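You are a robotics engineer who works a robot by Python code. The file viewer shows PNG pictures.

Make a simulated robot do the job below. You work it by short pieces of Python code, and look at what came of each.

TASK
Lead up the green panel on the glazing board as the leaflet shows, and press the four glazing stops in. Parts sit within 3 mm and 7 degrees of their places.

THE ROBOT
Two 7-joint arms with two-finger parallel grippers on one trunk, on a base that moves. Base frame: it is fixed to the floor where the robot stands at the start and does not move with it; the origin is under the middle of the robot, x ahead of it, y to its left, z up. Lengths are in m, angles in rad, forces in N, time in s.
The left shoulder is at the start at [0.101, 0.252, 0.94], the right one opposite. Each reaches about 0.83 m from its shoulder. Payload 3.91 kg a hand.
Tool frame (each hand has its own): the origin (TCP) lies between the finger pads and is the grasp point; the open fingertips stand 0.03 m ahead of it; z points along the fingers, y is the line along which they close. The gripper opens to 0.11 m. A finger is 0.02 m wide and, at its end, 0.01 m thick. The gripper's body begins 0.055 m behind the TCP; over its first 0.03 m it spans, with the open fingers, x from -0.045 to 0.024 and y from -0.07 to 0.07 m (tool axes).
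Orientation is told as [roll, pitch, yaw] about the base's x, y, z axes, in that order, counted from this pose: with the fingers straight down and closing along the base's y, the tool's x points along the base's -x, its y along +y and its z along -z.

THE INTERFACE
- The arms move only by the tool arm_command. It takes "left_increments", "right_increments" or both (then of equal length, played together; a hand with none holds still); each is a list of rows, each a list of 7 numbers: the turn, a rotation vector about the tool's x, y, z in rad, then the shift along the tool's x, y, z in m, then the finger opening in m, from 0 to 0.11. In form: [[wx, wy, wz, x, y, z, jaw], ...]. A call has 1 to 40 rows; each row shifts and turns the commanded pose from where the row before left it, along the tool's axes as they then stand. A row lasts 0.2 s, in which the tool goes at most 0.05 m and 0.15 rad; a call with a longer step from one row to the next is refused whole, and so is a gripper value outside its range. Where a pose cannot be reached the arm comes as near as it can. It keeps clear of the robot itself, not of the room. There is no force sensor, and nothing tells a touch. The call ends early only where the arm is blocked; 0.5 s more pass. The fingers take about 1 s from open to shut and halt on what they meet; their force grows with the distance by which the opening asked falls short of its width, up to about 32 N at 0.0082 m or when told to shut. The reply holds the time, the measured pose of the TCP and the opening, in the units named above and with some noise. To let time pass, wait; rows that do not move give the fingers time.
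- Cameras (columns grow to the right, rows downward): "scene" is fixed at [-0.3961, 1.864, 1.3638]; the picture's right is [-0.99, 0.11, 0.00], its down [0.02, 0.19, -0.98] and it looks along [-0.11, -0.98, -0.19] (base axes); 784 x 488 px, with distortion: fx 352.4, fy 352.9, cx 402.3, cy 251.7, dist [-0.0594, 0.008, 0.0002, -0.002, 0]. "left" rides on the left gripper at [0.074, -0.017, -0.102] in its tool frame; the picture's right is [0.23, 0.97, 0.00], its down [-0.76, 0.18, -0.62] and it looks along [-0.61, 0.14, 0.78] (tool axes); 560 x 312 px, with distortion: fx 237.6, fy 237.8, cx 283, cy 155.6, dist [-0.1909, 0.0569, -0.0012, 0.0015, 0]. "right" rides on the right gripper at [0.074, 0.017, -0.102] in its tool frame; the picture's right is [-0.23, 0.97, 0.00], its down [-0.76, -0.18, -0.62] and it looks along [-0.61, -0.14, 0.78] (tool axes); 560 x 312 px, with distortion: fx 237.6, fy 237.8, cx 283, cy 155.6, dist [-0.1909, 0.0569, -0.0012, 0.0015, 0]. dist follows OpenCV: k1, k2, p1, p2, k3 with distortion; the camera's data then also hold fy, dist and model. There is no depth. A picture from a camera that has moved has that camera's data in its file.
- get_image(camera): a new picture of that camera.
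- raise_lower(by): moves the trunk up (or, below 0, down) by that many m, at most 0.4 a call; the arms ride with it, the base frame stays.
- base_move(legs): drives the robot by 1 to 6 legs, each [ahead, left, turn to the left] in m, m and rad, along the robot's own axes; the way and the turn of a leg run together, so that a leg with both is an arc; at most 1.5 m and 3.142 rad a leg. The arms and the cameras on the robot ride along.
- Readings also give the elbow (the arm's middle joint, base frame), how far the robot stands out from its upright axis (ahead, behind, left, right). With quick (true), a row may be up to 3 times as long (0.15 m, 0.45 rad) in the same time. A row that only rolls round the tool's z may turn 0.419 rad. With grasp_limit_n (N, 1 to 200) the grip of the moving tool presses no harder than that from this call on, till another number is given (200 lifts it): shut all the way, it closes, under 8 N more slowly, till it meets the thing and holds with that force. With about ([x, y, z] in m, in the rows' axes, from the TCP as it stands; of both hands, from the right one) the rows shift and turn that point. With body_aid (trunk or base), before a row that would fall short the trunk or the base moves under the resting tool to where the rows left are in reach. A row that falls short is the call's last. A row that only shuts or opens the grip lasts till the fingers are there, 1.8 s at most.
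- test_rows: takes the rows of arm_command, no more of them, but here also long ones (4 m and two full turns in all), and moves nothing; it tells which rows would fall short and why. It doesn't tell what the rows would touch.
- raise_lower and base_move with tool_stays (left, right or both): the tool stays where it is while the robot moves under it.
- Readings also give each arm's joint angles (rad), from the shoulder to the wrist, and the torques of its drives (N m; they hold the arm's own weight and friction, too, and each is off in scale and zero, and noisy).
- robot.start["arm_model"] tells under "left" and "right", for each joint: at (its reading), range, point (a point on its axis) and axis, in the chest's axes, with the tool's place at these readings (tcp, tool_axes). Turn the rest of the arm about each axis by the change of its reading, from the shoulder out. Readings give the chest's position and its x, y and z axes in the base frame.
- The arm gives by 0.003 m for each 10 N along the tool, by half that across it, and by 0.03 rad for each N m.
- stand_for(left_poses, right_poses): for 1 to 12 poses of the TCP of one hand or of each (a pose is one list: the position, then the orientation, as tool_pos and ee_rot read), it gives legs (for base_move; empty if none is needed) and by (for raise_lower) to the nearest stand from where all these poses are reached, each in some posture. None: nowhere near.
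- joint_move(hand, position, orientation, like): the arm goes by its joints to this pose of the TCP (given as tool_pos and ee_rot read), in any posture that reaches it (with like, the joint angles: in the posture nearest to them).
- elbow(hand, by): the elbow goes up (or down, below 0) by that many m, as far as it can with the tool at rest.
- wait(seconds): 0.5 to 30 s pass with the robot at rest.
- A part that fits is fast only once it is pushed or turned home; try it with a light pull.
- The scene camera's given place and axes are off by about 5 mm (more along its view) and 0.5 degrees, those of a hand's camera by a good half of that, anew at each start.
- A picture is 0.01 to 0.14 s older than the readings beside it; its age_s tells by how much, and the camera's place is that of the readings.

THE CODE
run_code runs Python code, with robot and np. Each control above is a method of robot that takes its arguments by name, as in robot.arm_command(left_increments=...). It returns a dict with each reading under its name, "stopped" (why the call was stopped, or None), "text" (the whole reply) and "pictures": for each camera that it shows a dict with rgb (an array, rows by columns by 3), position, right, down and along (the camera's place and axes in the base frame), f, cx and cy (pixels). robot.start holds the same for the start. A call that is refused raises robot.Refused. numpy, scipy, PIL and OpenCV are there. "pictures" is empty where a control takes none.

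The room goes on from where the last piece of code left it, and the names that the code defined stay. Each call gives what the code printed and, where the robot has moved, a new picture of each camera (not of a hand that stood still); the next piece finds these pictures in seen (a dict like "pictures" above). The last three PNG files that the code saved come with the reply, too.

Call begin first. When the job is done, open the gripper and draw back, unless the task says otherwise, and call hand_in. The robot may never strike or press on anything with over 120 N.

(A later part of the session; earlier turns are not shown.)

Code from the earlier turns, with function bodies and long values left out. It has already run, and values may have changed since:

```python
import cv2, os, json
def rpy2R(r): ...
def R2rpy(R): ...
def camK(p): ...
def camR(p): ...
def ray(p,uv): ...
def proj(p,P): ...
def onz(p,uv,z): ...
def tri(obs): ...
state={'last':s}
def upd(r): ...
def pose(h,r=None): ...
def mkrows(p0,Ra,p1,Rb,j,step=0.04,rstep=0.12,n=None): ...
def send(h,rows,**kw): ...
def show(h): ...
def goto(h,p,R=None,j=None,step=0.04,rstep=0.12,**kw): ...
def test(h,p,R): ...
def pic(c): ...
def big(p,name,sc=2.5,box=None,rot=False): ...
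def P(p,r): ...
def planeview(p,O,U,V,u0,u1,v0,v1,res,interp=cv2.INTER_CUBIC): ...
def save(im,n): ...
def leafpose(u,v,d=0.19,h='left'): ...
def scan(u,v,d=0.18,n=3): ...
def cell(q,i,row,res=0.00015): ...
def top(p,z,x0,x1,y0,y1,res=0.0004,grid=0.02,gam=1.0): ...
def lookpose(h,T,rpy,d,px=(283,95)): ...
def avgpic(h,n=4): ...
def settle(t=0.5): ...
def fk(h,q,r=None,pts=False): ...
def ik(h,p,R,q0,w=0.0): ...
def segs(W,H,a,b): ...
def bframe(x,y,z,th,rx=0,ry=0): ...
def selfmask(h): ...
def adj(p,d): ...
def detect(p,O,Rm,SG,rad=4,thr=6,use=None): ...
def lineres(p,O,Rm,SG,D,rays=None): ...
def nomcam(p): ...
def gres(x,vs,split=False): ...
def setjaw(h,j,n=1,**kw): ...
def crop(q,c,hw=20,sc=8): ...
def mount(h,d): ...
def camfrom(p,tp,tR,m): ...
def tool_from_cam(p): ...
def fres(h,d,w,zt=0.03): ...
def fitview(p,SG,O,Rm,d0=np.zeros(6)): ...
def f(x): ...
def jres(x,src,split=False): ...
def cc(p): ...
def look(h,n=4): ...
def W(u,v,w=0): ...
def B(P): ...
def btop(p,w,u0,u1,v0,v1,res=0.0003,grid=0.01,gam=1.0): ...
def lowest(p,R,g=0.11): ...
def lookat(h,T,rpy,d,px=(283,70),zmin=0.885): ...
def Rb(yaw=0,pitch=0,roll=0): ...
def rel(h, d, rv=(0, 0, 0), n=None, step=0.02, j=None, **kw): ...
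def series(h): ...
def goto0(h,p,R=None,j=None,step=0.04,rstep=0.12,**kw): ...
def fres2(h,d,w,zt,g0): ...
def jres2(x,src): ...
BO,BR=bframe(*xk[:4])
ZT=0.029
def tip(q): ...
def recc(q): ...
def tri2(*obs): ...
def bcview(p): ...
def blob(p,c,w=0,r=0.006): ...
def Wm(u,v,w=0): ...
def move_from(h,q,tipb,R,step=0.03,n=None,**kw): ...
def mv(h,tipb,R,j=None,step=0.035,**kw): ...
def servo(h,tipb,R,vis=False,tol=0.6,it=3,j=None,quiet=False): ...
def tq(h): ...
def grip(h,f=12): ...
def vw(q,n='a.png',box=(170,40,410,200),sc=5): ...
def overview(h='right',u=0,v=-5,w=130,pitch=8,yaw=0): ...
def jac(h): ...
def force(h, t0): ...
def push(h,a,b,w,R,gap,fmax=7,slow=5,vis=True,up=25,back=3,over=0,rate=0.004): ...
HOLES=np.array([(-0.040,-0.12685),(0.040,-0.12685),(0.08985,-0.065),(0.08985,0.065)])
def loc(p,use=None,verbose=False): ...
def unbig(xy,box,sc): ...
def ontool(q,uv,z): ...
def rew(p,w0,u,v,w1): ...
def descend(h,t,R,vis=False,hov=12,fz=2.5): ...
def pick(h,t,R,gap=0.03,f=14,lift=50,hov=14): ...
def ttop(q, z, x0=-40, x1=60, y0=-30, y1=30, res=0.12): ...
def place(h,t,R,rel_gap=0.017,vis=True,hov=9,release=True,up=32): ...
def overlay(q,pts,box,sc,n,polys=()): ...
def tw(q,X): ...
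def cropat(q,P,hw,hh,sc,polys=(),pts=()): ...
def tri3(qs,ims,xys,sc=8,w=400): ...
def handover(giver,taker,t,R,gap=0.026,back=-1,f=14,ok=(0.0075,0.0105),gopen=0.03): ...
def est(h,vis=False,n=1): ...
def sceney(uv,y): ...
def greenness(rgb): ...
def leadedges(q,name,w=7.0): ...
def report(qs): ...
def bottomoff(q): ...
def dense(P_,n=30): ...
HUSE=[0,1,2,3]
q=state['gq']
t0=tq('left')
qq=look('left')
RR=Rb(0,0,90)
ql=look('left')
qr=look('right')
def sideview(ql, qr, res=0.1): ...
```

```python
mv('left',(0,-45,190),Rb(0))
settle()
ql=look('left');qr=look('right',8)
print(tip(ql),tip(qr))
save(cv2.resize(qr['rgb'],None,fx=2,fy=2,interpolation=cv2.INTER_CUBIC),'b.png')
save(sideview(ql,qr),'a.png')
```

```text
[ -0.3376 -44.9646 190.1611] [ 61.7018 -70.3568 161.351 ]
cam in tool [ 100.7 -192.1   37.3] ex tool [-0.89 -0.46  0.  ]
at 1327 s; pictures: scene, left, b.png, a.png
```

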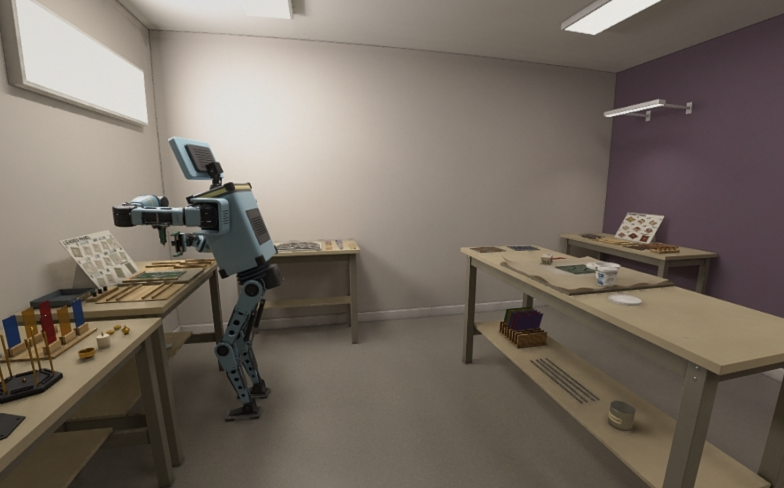

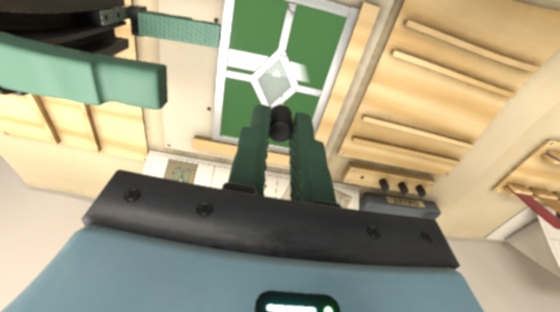

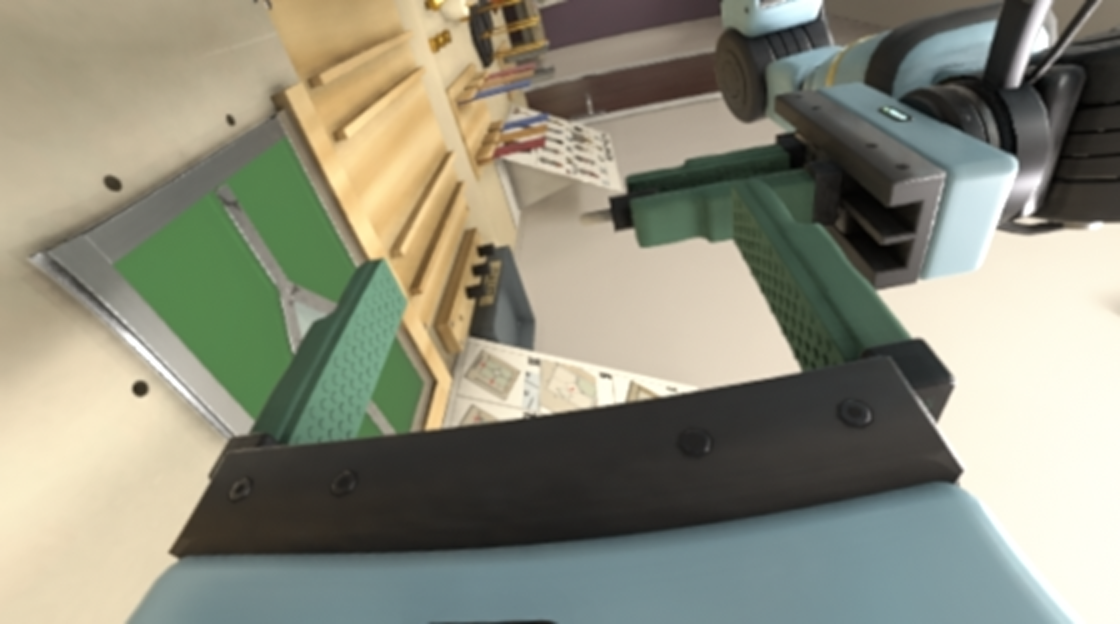

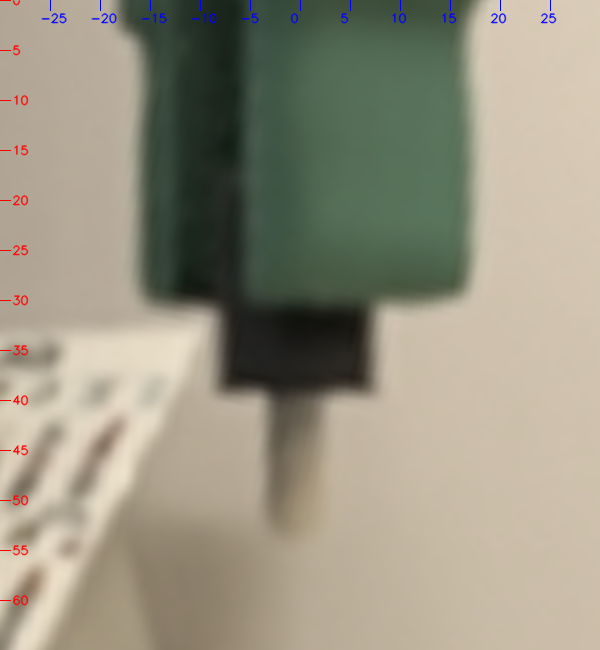

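```python
mv('right',(220,-70,160),RR)
mv('right',(330,-40,150),Rb(0))
H0=np.array(HOLES[0])*1000
print(H0)
mv('left',(H0[0],H0[1],60),Rb(0))
q=servo('left',(H0[0],H0[1],36),Rb(0),vis=True)
q=est('left',True,6);print(tip(q))
def circ(im,x,y,r,x0,y1,res):
    cv2.circle(im,(int(round((y1-y)/res*8)),int(round((x-x0)/res*8))),int(round(r/res*8)),(255,0,0),1,cv2.LINE_AA,3)
    return im
def stopview(q,zt=18,zb=39,c=(0,0),zh=None):
    ims=[]
    if zh is None: zh=ZT*1000+tip(q)[2]
    for z,r in ((zt,7.5),(zb,7.5),(zh,2.65)):
        im=ttop(q,z,-20,20,-15,15,0.08);im=(255*(im/255.)**0.6).astype(np.uint8)
        ims.append(circ(im,c[0],c[1],r,-20,15,0.08))
    return np.hstack(ims)
save(stopview(q),'a.png')
```

```text
[ -40.   -126.85]
left tip [ -39.9 -126.3   36.2] ang err 0.14 gap 0.0149
[ -39.8979 -126.2559   36.1632]
at 1335 s; pictures: scene, right, left, a.png
```

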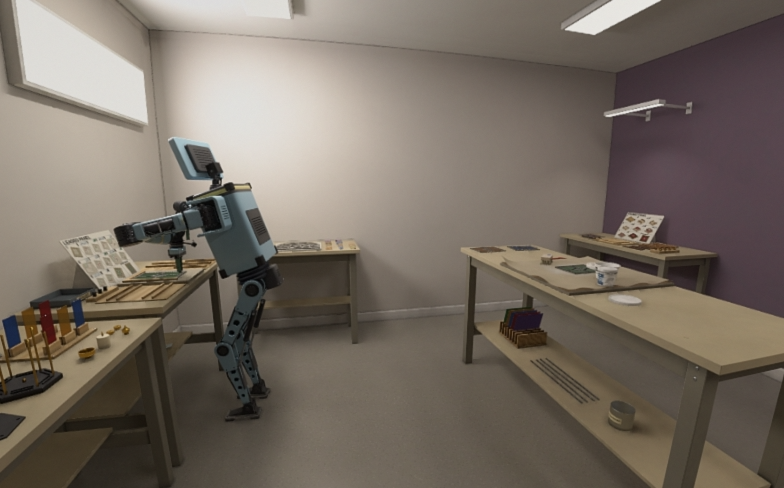

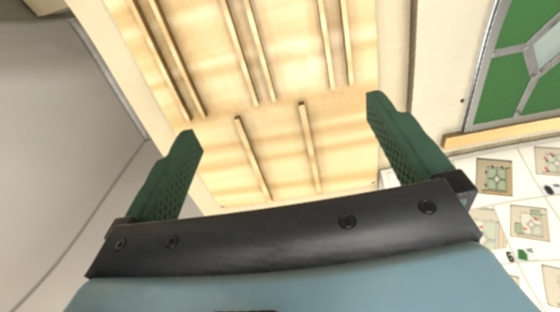

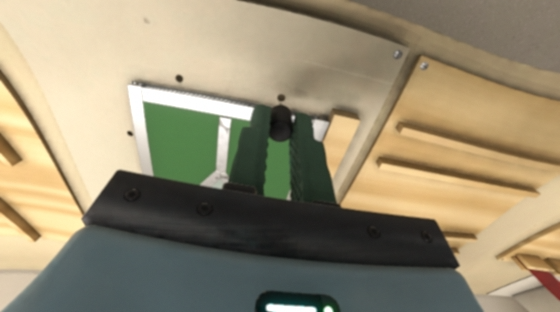

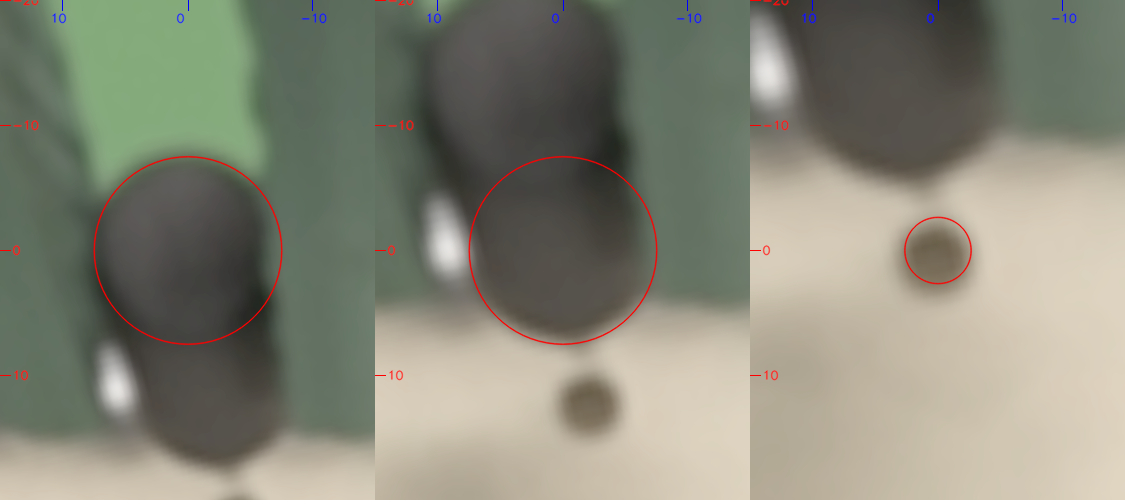

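```python
print(HUSE)
HUSE.remove(0)
qv=est('left',True,4);qn=look('left',1);print(tip(qv),tip(qn))
def insert(h,H,R,w0=26,wend=9,fmax=6,st=2,vis=True):
    q=servo(h,(H[0],H[1],w0+2),R,vis=vis,tol=0.5,it=2)
    q=servo(h,(H[0],H[1],w0),R,vis=vis,tol=0.4,it=3)
    t0=tq(h);state['t0']=t0
    for i in range(14):
        w=tip(q)[2]
        if w<wend+0.3: break
        move_from(h,q,(H[0],H[1],max(wend,w-st)),R,0.002);q=est(h,vis);F=force(h,t0)
        print(tip(q).round(1),F,state['last'][h+'_finger_gap'])
        if np.linalg.norm(F)>fmax: break
    return q
q=insert('left',H0,Rb(0))
q=est('left',True,4)
save(stopview(q),'a.png')
```

```text
[0, 1, 2, 3]
[ -39.896  -126.2599   36.161 ] [ -39.294  -125.715    36.5711]
left tip [ -40.5 -127.2   27.5] ang err 0.14 gap 0.0149
left tip [ -40.4 -126.8   25.7] ang err 0.05 gap 0.0149
[ -38.6 -127.7   24.5] [ 0.4  0.  -1.6] 0.0149
[ -40.3 -126.2   22.1] [ 0.4 -0.2 -1.8] 0.0149
[ -40.1 -126.9   19.2] [-0.6 -0.7 -0.1] 0.0149
[ -40.1 -127.4   17.4] [-0.3 -2.7 -0.6] 0.0149
[ -40.1 -127.    16.3] [-0.  -2.3 -1.7] 0.0149
[ -40.1 -127.1   14.4] [ 0.3 -0.6 -1. ] 0.0149
[ -39.9 -126.3   12.1] [ 0.4  0.1 -0.6] 0.0149
[ -39.9 -126.5   11.2] [-0.1  0.5 -0.6] 0.0149
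[ -40.1 -126.7    8.8] [-1.4  0.6 -1.2] 0.0149
at 1343 s; pictures: scene, left, a.png
```

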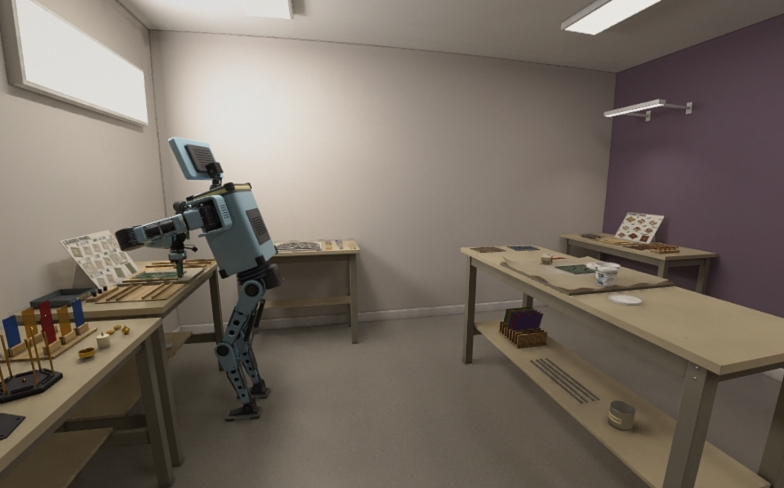

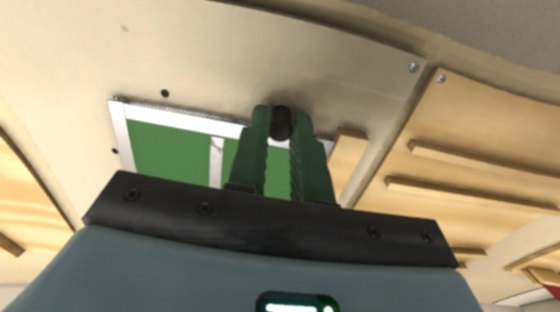

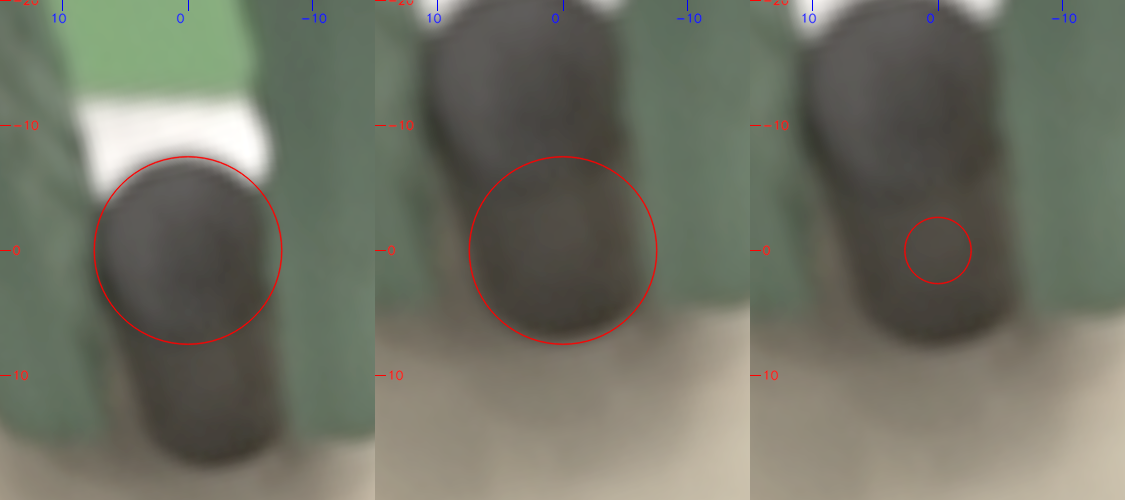

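```python
t0=state['t0']
for i in range(6):
    rel('left',BR@np.array([0,0,-0.001]),step=0.002);q=est('left',True);F=force('left',t0)
    print(tip(q).round(1),F,state['last']['left_finger_gap'])
    if F[2]<-11: break
q=est('left',True,4)
save(stopview(q),'a.png')
```

```text
[ -40.1 -126.7    8.9] [ 0.6  0.4 -7.6] 0.0149
[ -40.  -126.7    8.9] [-0.5 -1.8 -5.3] 0.0149
[ -40.  -126.7    8.9] [  1.5   0.  -13.6] 0.0149
at 1345 s; pictures: scene, a.png
```

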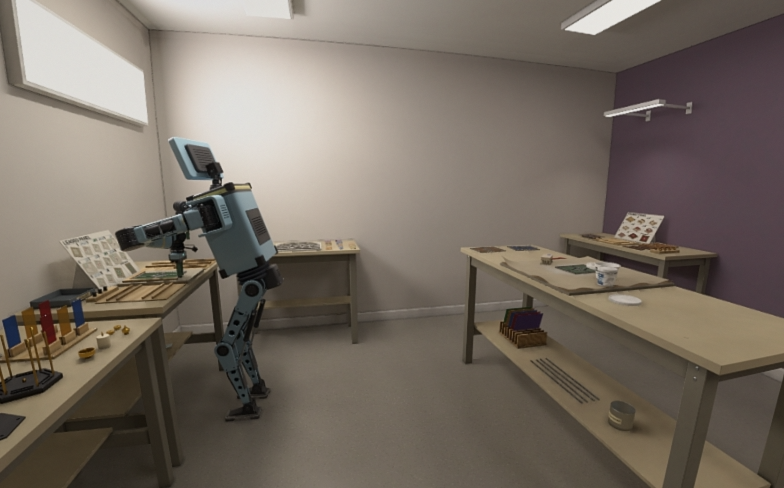

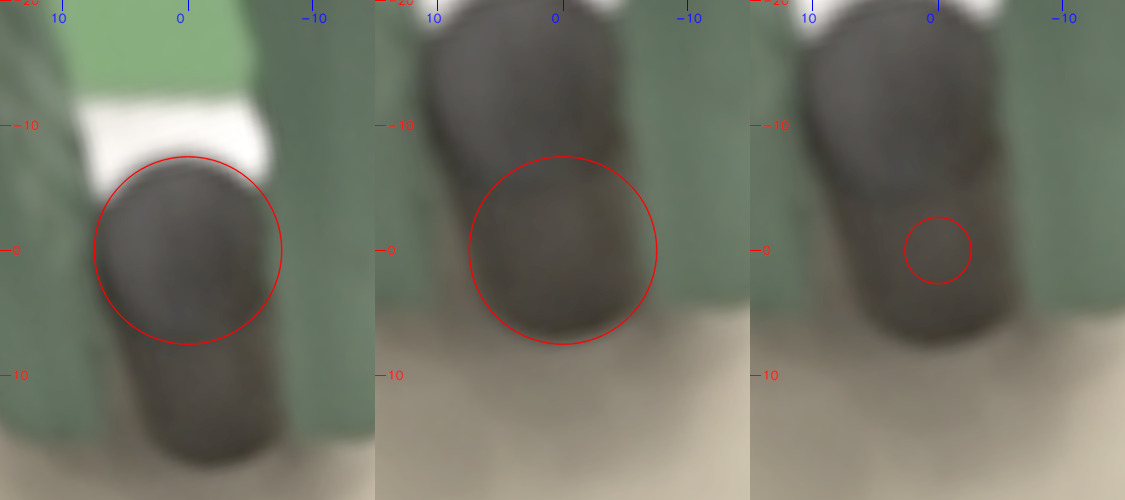

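```python
for i in range(8):
    rel('left',BR@np.array([0,0,0.001]),step=0.002);q=est('left',True);F=force('left',t0)
    print(tip(q).round(1),F,state['last']['left_finger_gap'])
    if F[2]>3.5 or tip(q)[2]>10.3: break
q=est('left',True,4)
save(stopview(q),'a.png')
```

```text
[ -40.  -126.7    8.9] [ 0.  -0.2 -5.5] 0.0149
[ -40.  -126.7    8.9] [-0.3 -0.9 -2.6] 0.0149
[ -40.1 -126.7    8.9] [-0.6 -0.7 -0.9] 0.0149
[ -40.1 -126.7    8.9] [-1.3 -0.5  4.6] 0.0149
at 1346 s; pictures: scene, a.png
```

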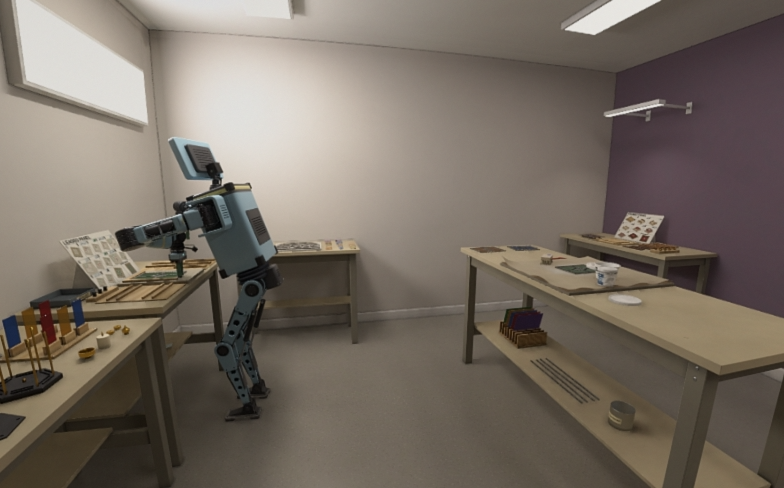

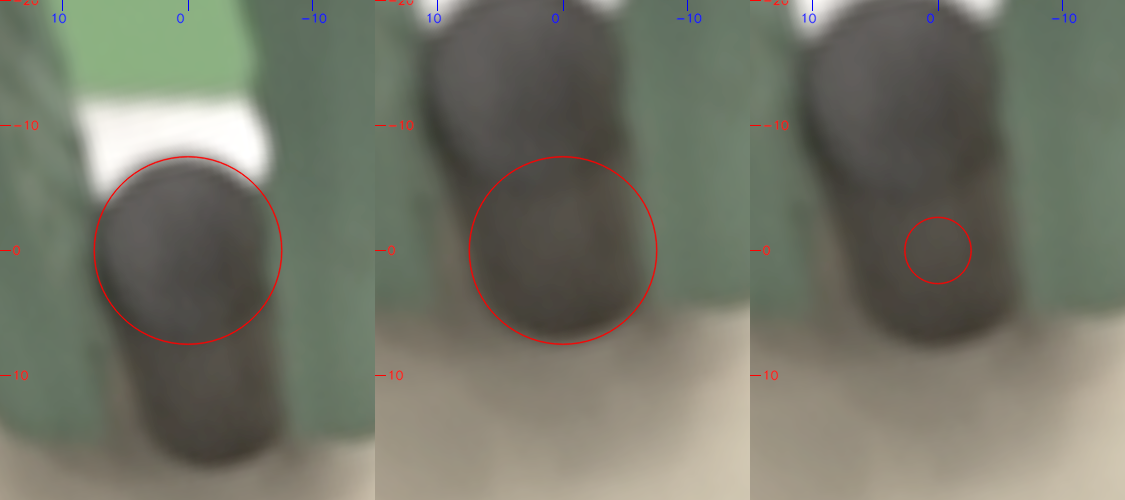

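```python
def finish(h):
    t0=state['t0']
    rel(h,BR@np.array([0,0,-0.003]),step=0.002);q=est(h,True);print('re-press',tip(q).round(1),force(h,t0))
    rel(h,BR@np.array([0,0,0.0015]),step=0.002);q=est(h,True);print('ease',tip(q).round(1),force(h,t0))
    setjaw(h,0.026);rel(h,[0,0,0.016],step=0.006);rel(h,[0,0,0.03])
    return est(h,True,4)
q=finish('left')
save(cv2.resize(q['rgb'][20:180,160:400],None,fx=4,fy=4,interpolation=cv2.INTER_CUBIC)[::-1,::-1],'b.png')
mv('left',(-247.5,147,60),Rb(0),j=0.03)
qb=servo('left',(-247.5,147,42),Rb(0))
qb=look('left')
save(btop(qb,0.0205,-0.31,-0.21,0.12,0.175,0.00012),'a.png')
```

```text
re-press [ -40.1 -126.7    8.9] [ 1.2 -0.1 -6.8]
ease [ -40.1 -126.7    8.9] [-1.2  0.4 -3.8]
left tip [-247.3  146.3   42.4] ang err 0.14 gap 0.0296
at 1354 s; pictures: scene, left, b.png, a.png
```

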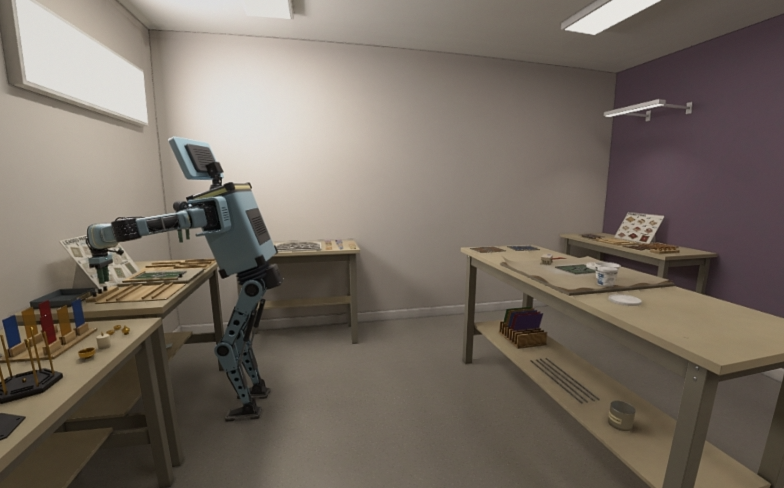

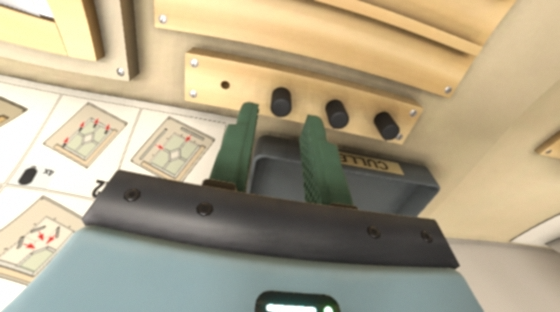

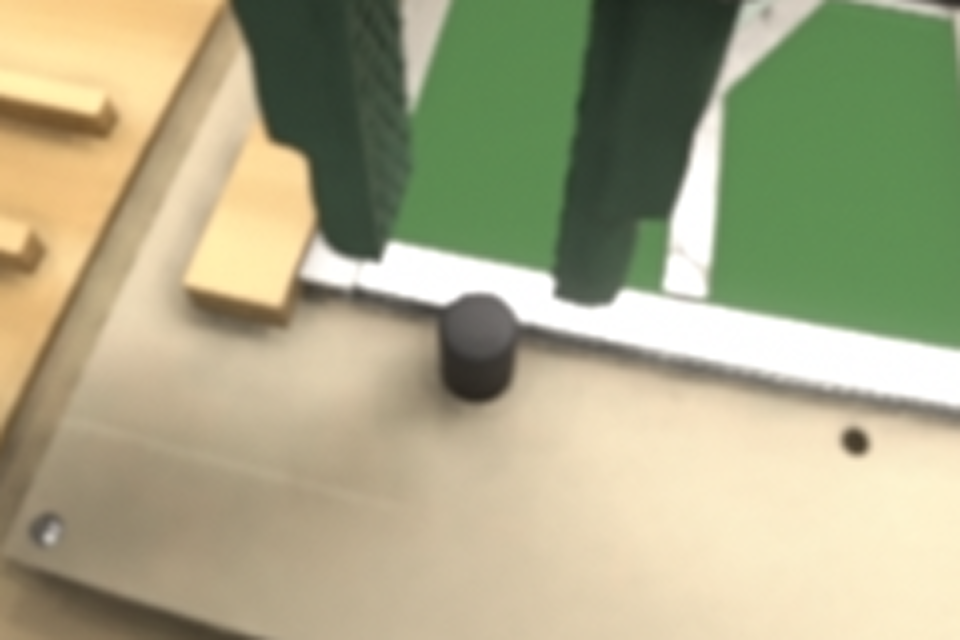

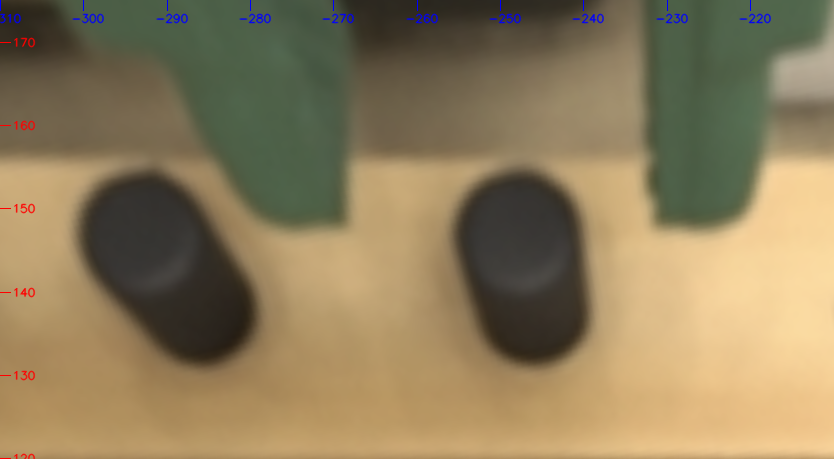

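```python
def fetch(u,v=147.2):
    descend('left',(u,v,9),Rb(0),hov=16)
    grip('left',20);q=look('left');print('gripped',tip(q).round(1))
    rel('left',BR@np.array([0,0,0.022]),step=0.003)
    rel('left',BR@np.array([0,0,0.05]),step=0.02)
    print('gap',state['last']['left_finger_gap'])
fetch(-247.8)
H1=np.array(HOLES[1])*1000
mv('left',(H1[0],H1[1],70),Rb(0))
q=servo('left',(H1[0],H1[1],36),Rb(0),vis=True)
q=est('left',True,6);print(tip(q),tip(look('left',1)))
save(stopview(q),'a.png')
```

```text
down at [-247.6  147.6    9. ] F [ 0.4 -0.1  0.1]
gap 0.0144
gripped [-247.6  147.6    9. ]
gap 0.0144
left tip [  41.2 -125.3   35.6] ang err 0.37 gap 0.0144
[  41.2203 -125.3224   35.5718] [  41.0608 -124.9552   35.8364]
at 1367 s; pictures: scene, left, a.png
```

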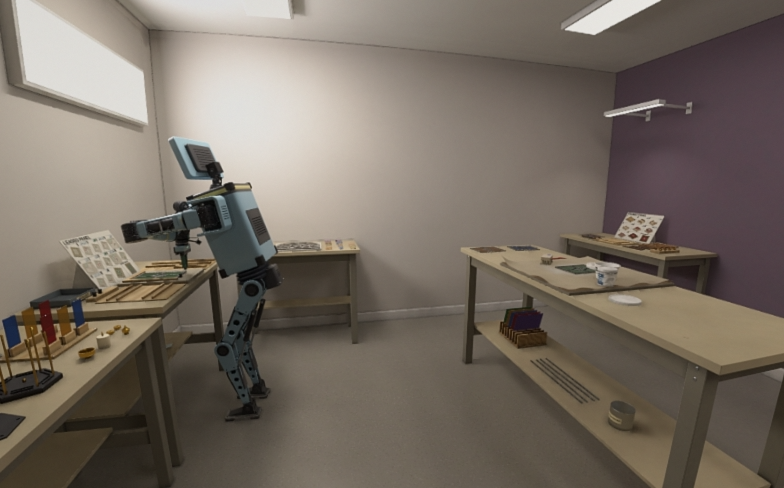

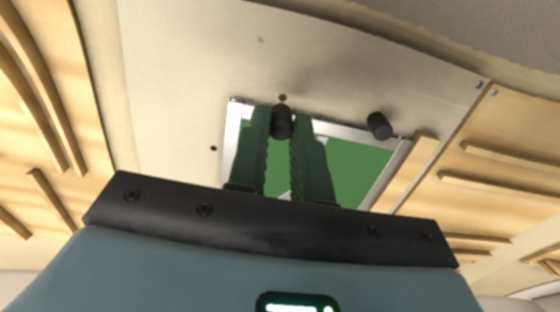

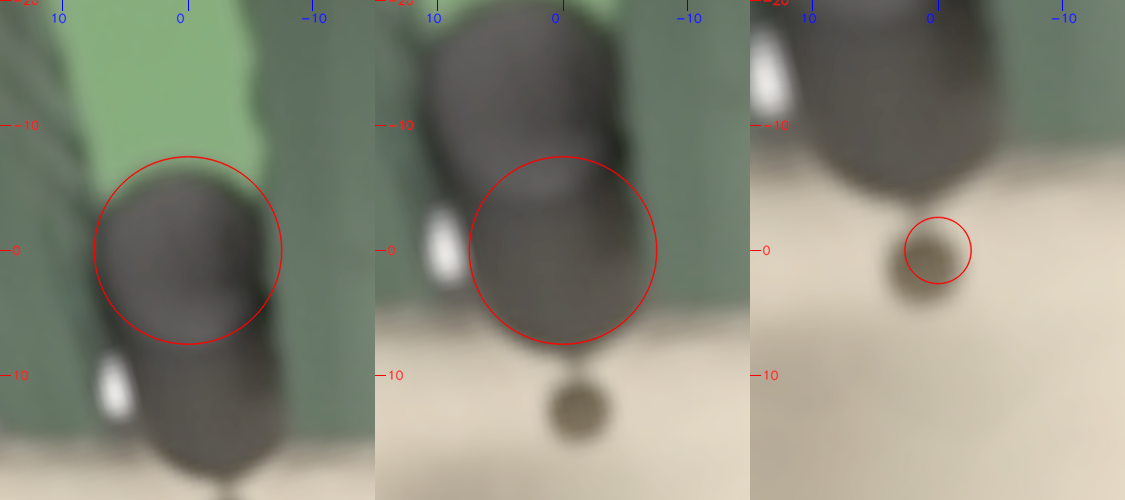

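```python
HUSE.remove(1)
print(tip(est('left',True,4)))
q=insert('left',H1+[0,1.0],Rb(0),w0=26.5)
q=est('left',True,4)
save(stopview(q,c=(1,0)),'a.png')
```

```text
[  41.2206 -125.3244   35.5703]
left tip [  40.  -125.5   27.6] ang err 0.26 gap 0.0144
left tip [  39.9 -126.4   26.8] ang err 0.39 gap 0.0144
[  40.  -125.4   25. ] [ 0.1 -0.7  0.1] 0.0144
[  39.3 -127.4   22.8] [-0.  -0.9 -0.2] 0.0144
[  40.2 -125.1   19.5] [ 0.9 -0.1  0.3] 0.0144
[  40.2 -125.6   17.7] [-0.1 -1.3 -0.4] 0.0144
[  40.1 -126.1   17. ] [-0.1 -2.  -0.3] 0.0144
[  40.1 -125.6   14.4] [ 0.1 -0.9  0.4] 0.0144
[  40.  -125.7   12.4] [ 0.3 -0.5 -1.4] 0.0144
[  40.2 -125.2   10.8] [ 0.3 -0.5 -0.2] 0.0144
[  40.1 -125.1    8.5] [-0.5 -3.5 -1.3] 0.0144
at 1375 s; pictures: scene, left, a.png
```

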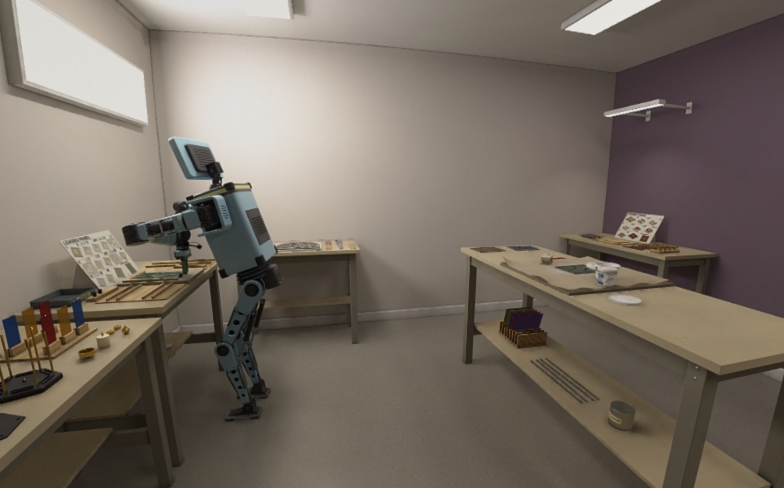

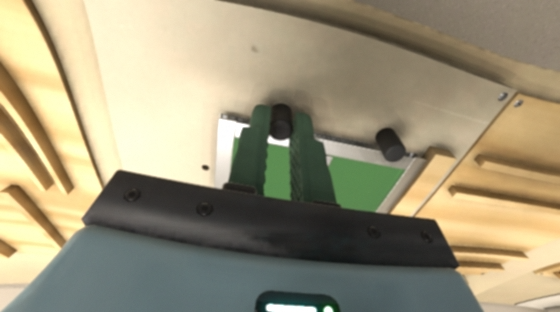

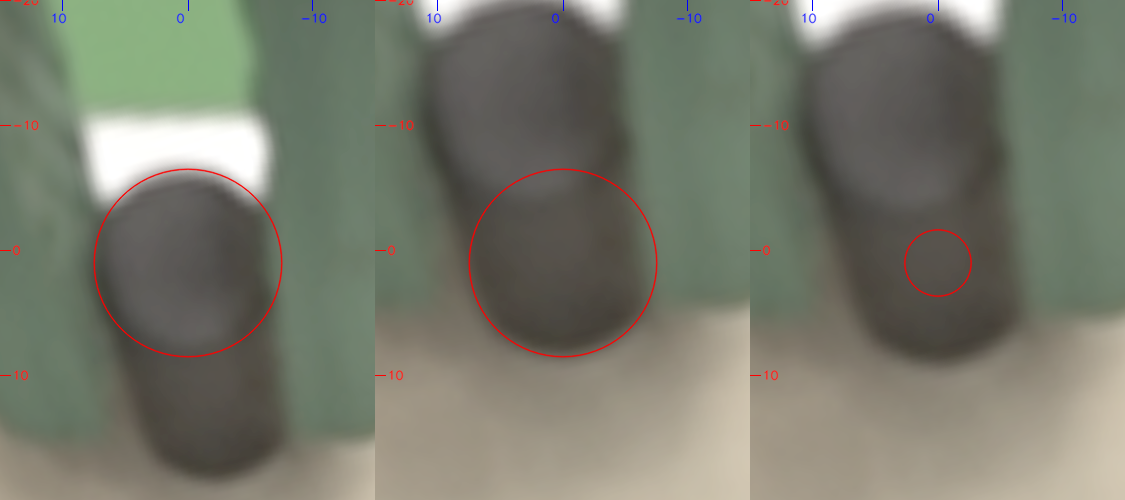

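```python
def presspull(h,vis=True):
    t0=state['t0']
    for i in range(7):
        rel(h,BR@np.array([0,0,-0.001]),step=0.002);q=est(h,vis);F=force(h,t0)
        print('press',tip(q).round(1),F,state['last'][h+'_finger_gap'])
        if F[2]<-11: break
    w=tip(q)[2]
    for i in range(8):
        rel(h,BR@np.array([0,0,0.001]),step=0.002);q=est(h,vis);F=force(h,t0)
        print('pull',tip(q).round(1),F)
        if F[2]>3.5 or tip(q)[2]>w+1.3: break
    return est(h,vis,4)
q=presspull('left')
save(stopview(q,c=(1,0)),'a.png')
```

```text
press [  39.9 -125.6    9. ] [-0.3 -4.2 -6.2] 0.0144
press [  39.9 -125.5    9.1] [ 1.  -2.  -9.3] 0.0144
press [  39.9 -125.6    9. ] [ 0.1 -2.9 -6.3] 0.0144
press [  39.9 -125.6    9. ] [  1.4  -2.  -11.9] 0.0144
pull [  40.  -125.7    9. ] [-0.4 -4.7 -5.6]
pull [  39.9 -125.6    9.1] [ 0.  -4.6 -7.7]
pull [  40.  -125.7    9.1] [ 0.5 -5.1  0.5]
pull [  40.  -125.6    9. ] [-0.7 -3.3  0.6]
pull [  40.  -125.4    8.7] [-3.4 -5.3  1.5]
pull [  40.  -125.4    8.8] [-5.  -5.8  8.2]
at 1379 s; pictures: scene, a.png
```

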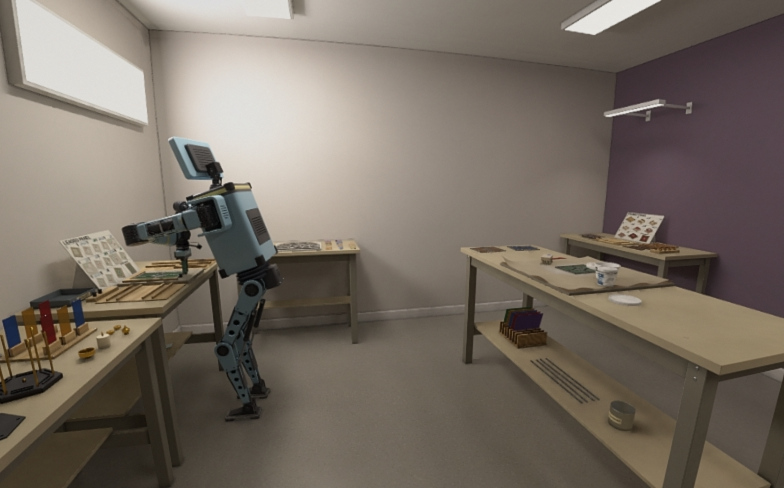

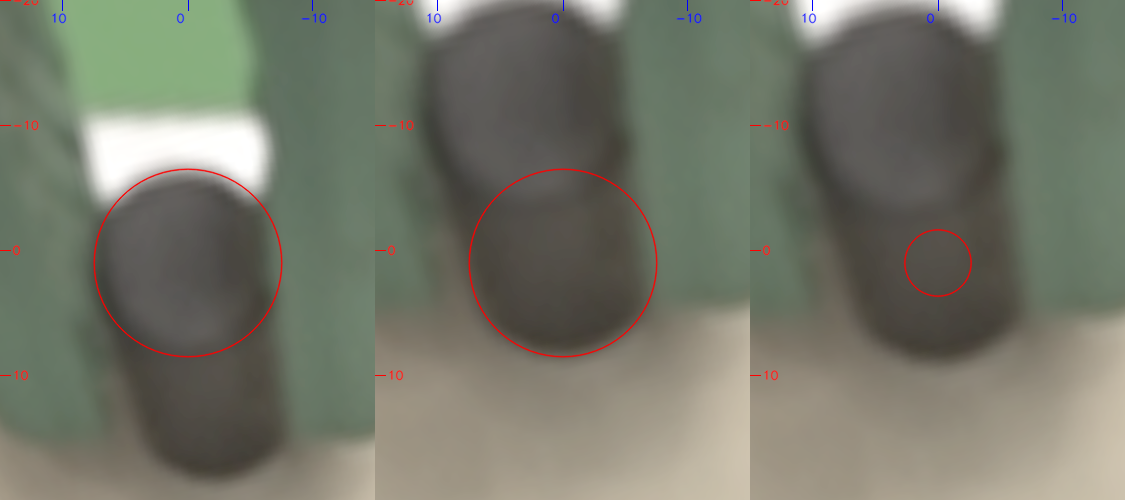

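```python
rel('left',BR@np.array([0,0,-0.001]),step=0.002)
q=finish('left')
save(cv2.resize(q['rgb'][20:180,160:400],None,fx=4,fy=4,interpolation=cv2.INTER_CUBIC)[::-1,::-1],'b.png')
mv('left',(-292.8,147,60),Rb(0),j=0.03)
qb=servo('left',(-292.8,147,42),Rb(0))
qb=look('left')
save(btop(qb,0.0205,-0.355,-0.255,0.12,0.175,0.00012),'a.png')
for H in HOLES[2:]:
    print(test('left',Wm(H[0]*1000,H[1]*1000,9)-Rb(-90)@np.array([0,0,ZT]),Rb(-90)))
```

```text
re-press [  39.9 -125.4    8.8] [-0.2 -3.3 -3.1]
ease [  40.  -125.4    8.8] [-1.4 -3.9  1.5]
left tip [-294.2  147.7   43.1] ang err 0.59 gap 0.0294
every row is in reach
every row is in reach
at 1388 s; pictures: scene, left, b.png, a.png
```

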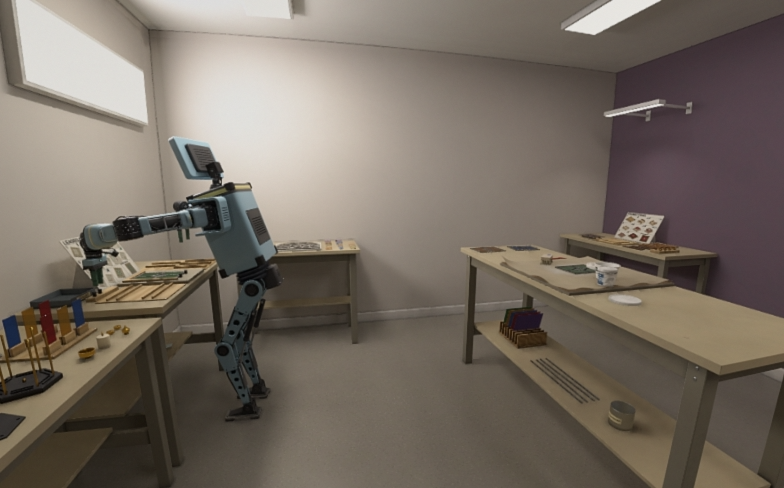

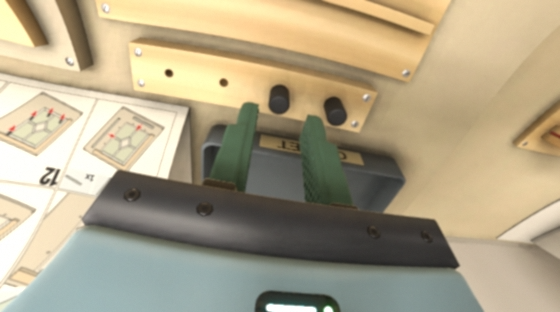

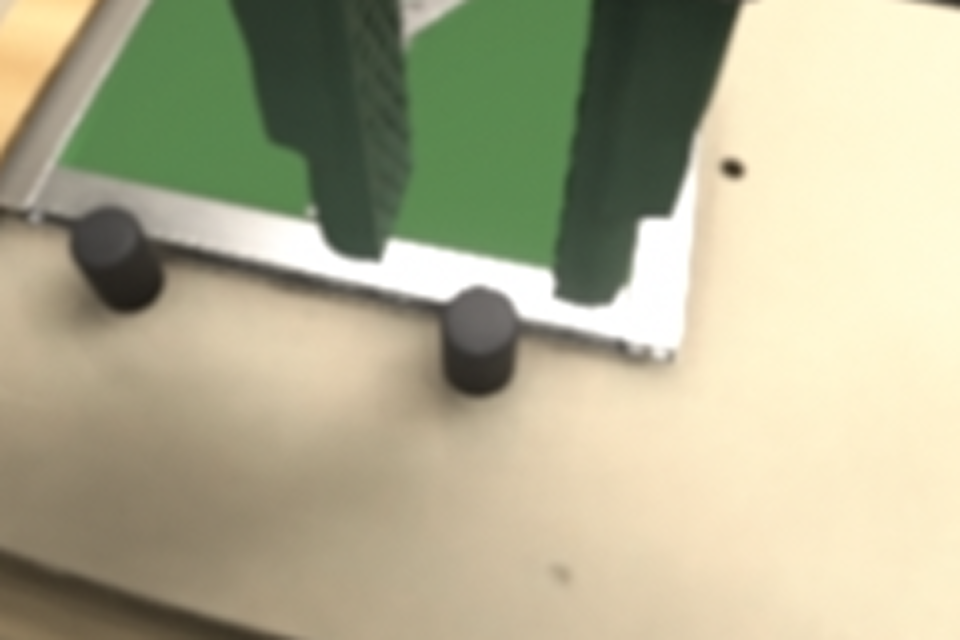

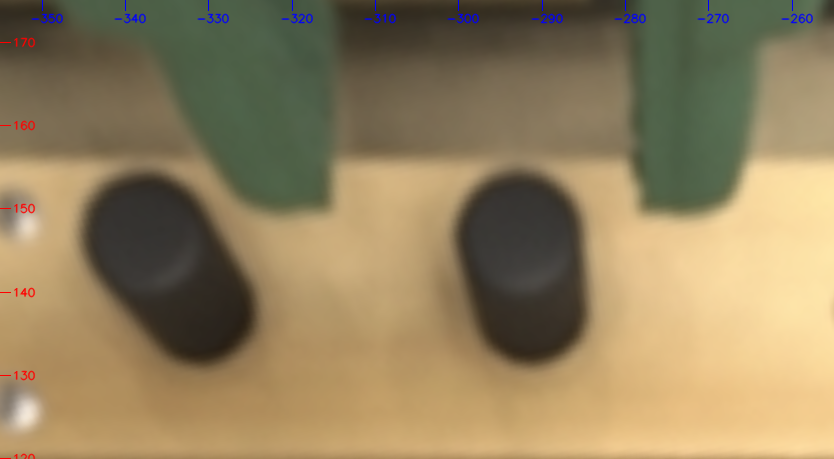

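```python
fetch(-292.7,146.6)
H2=np.array(HOLES[2])*1000
mv('left',(-100,30,90),Rb(-45))
mv('left',(H2[0],H2[1],70),Rb(-90))
q=servo('left',(H2[0],H2[1],37),Rb(-90),vis=True)
q=est('left',True,6);print(tip(q),tip(look('left',1)))
save(stopview(q),'a.png')
```

```text
down at [-292.7  145.8    9. ] F [ 0.5 -0.1 -0.7]
gap 0.0144
gripped [-292.7  145.7    9. ]
gap 0.0144
left tip [ 90.6 -64.6  37.2] ang err 0.54 gap 0.0144
[ 90.636  -64.6143  37.2338] [ 89.7763 -64.3701  37.0256]
at 1402 s; pictures: scene, left, a.png
```

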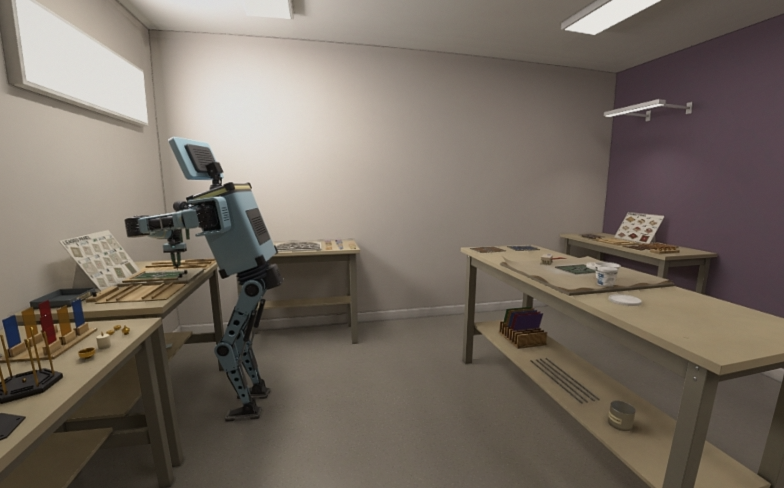

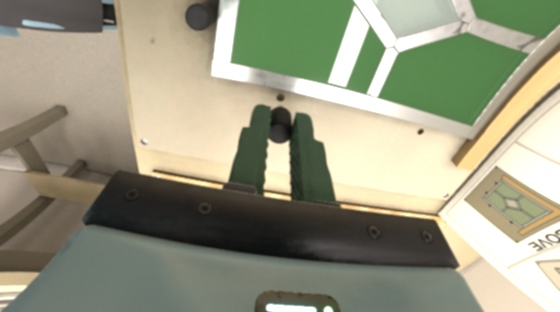

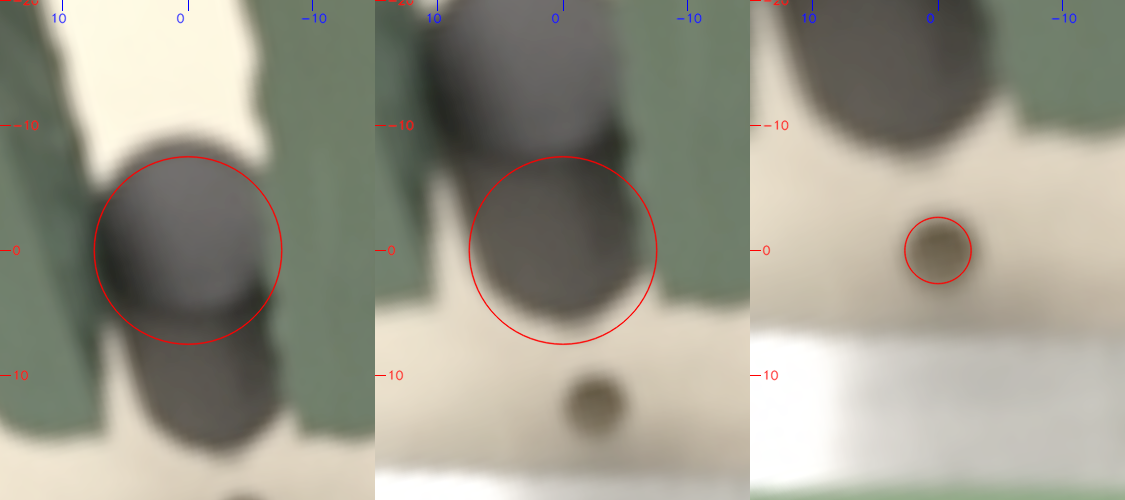

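```python
print((Rb(-90).T@BR).round(2))
HUSE.remove(2)
print(tip(est('left',True,4)))
q=insert('left',H2+[-1.2,0],Rb(-90),w0=26.5)
q=est('left',True,4)
save(stopview(q,c=(-1.2,0)),'a.png')
```

```text
[[-1.  0.  0.]
 [ 0.  1.  0.]
 [ 0.  0. -1.]]
[ 90.4824 -64.6341  37.1687]
left tip [ 88.8 -64.5  28.2] ang err 0.25 gap 0.0144
left tip [ 88.8 -65.   25.8] ang err 0.14 gap 0.0144
[ 88.6 -65.4  24.2] [ 0.1  0.5 -0.3] 0.0144
[ 89.1 -64.5  22.3] [ 0.2  0.7 -1.2] 0.0144
[ 88.2 -65.5  20.5] [-1.2  0.2 -0.6] 0.0144
[ 88.2 -65.4  18.5] [-0.1  0.6 -1.1] 0.0144
[ 88.9 -64.7  15.5] [-0.1  0.7 -0.8] 0.0144
[ 88.9 -64.3  14. ] [ 0.2  0.9 -1.7] 0.0144
[ 88.9 -65.2  10.7] [ 0.2 -0.1 -0.3] 0.0144
[ 88.  -65.8  10.5] [-0.8  0.  -1.6] 0.0144
[ 88.8 -65.2   9.5] [-0.6  1.3 -1.3] 0.0144
[ 88.7 -64.9   9. ] [-0.5  0.9 -3.6] 0.0144
at 1410 s; pictures: scene, left, a.png
```

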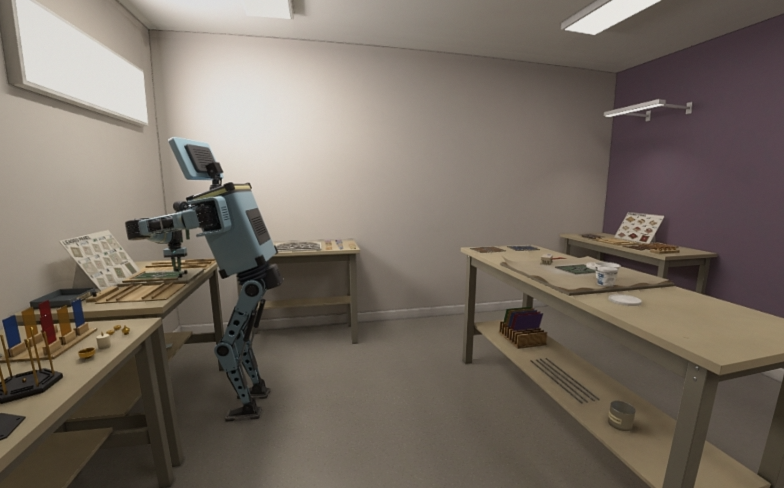

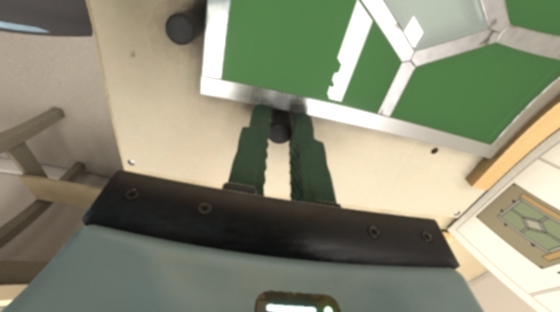

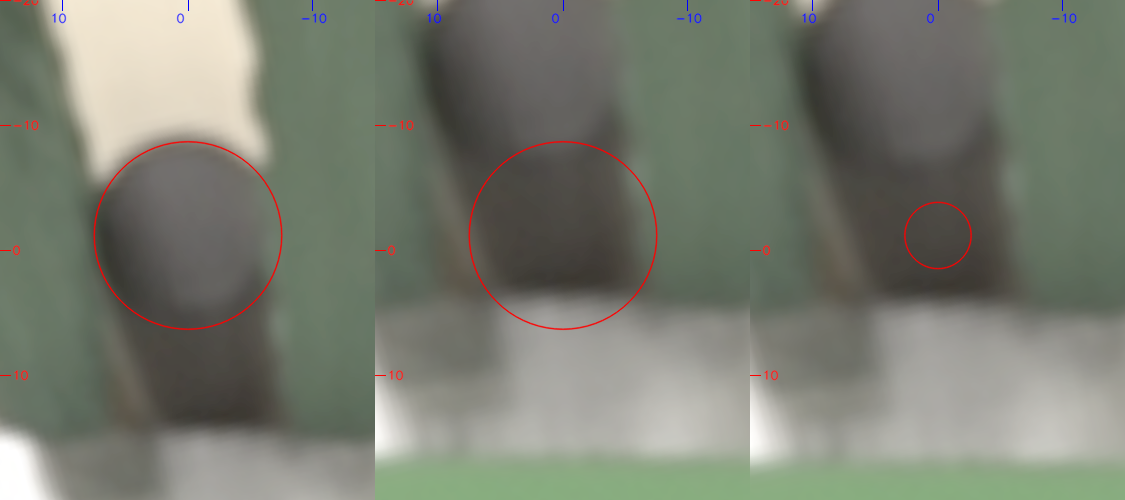

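```python
q=presspull('left')
save(stopview(q,c=(-1.2,0)),'a.png')
```

```text
press [ 88.6 -65.1   9.4] [ 1.4  3.  -5.7] 0.0144
press [ 88.6 -65.1   9.4] [ 1.6  3.1 -8.7] 0.0144
press [ 88.6 -65.1   9.4] [  2.2   3.2 -11. ] 0.0144
press [ 88.5 -65.    9.4] [  2.7   3.3 -13.7] 0.0144
pull [ 88.6 -65.1   9.5] [ 0.4  0.8 -8.5]
pull [ 88.7 -65.    9.5] [ 0.8  2.3 -6.5]
pull [ 88.6 -65.    9.5] [ 0.3  2.2 -3.5]
pull [ 88.6 -65.    9.5] [-0.2  2.  -1.5]
pull [ 88.6 -64.9   9.6] [-0.5  2.3  1.1]
pull [ 88.7 -65.    9.6] [-1.   2.4  3.6]
at 1414 s; pictures: scene, a.png
```

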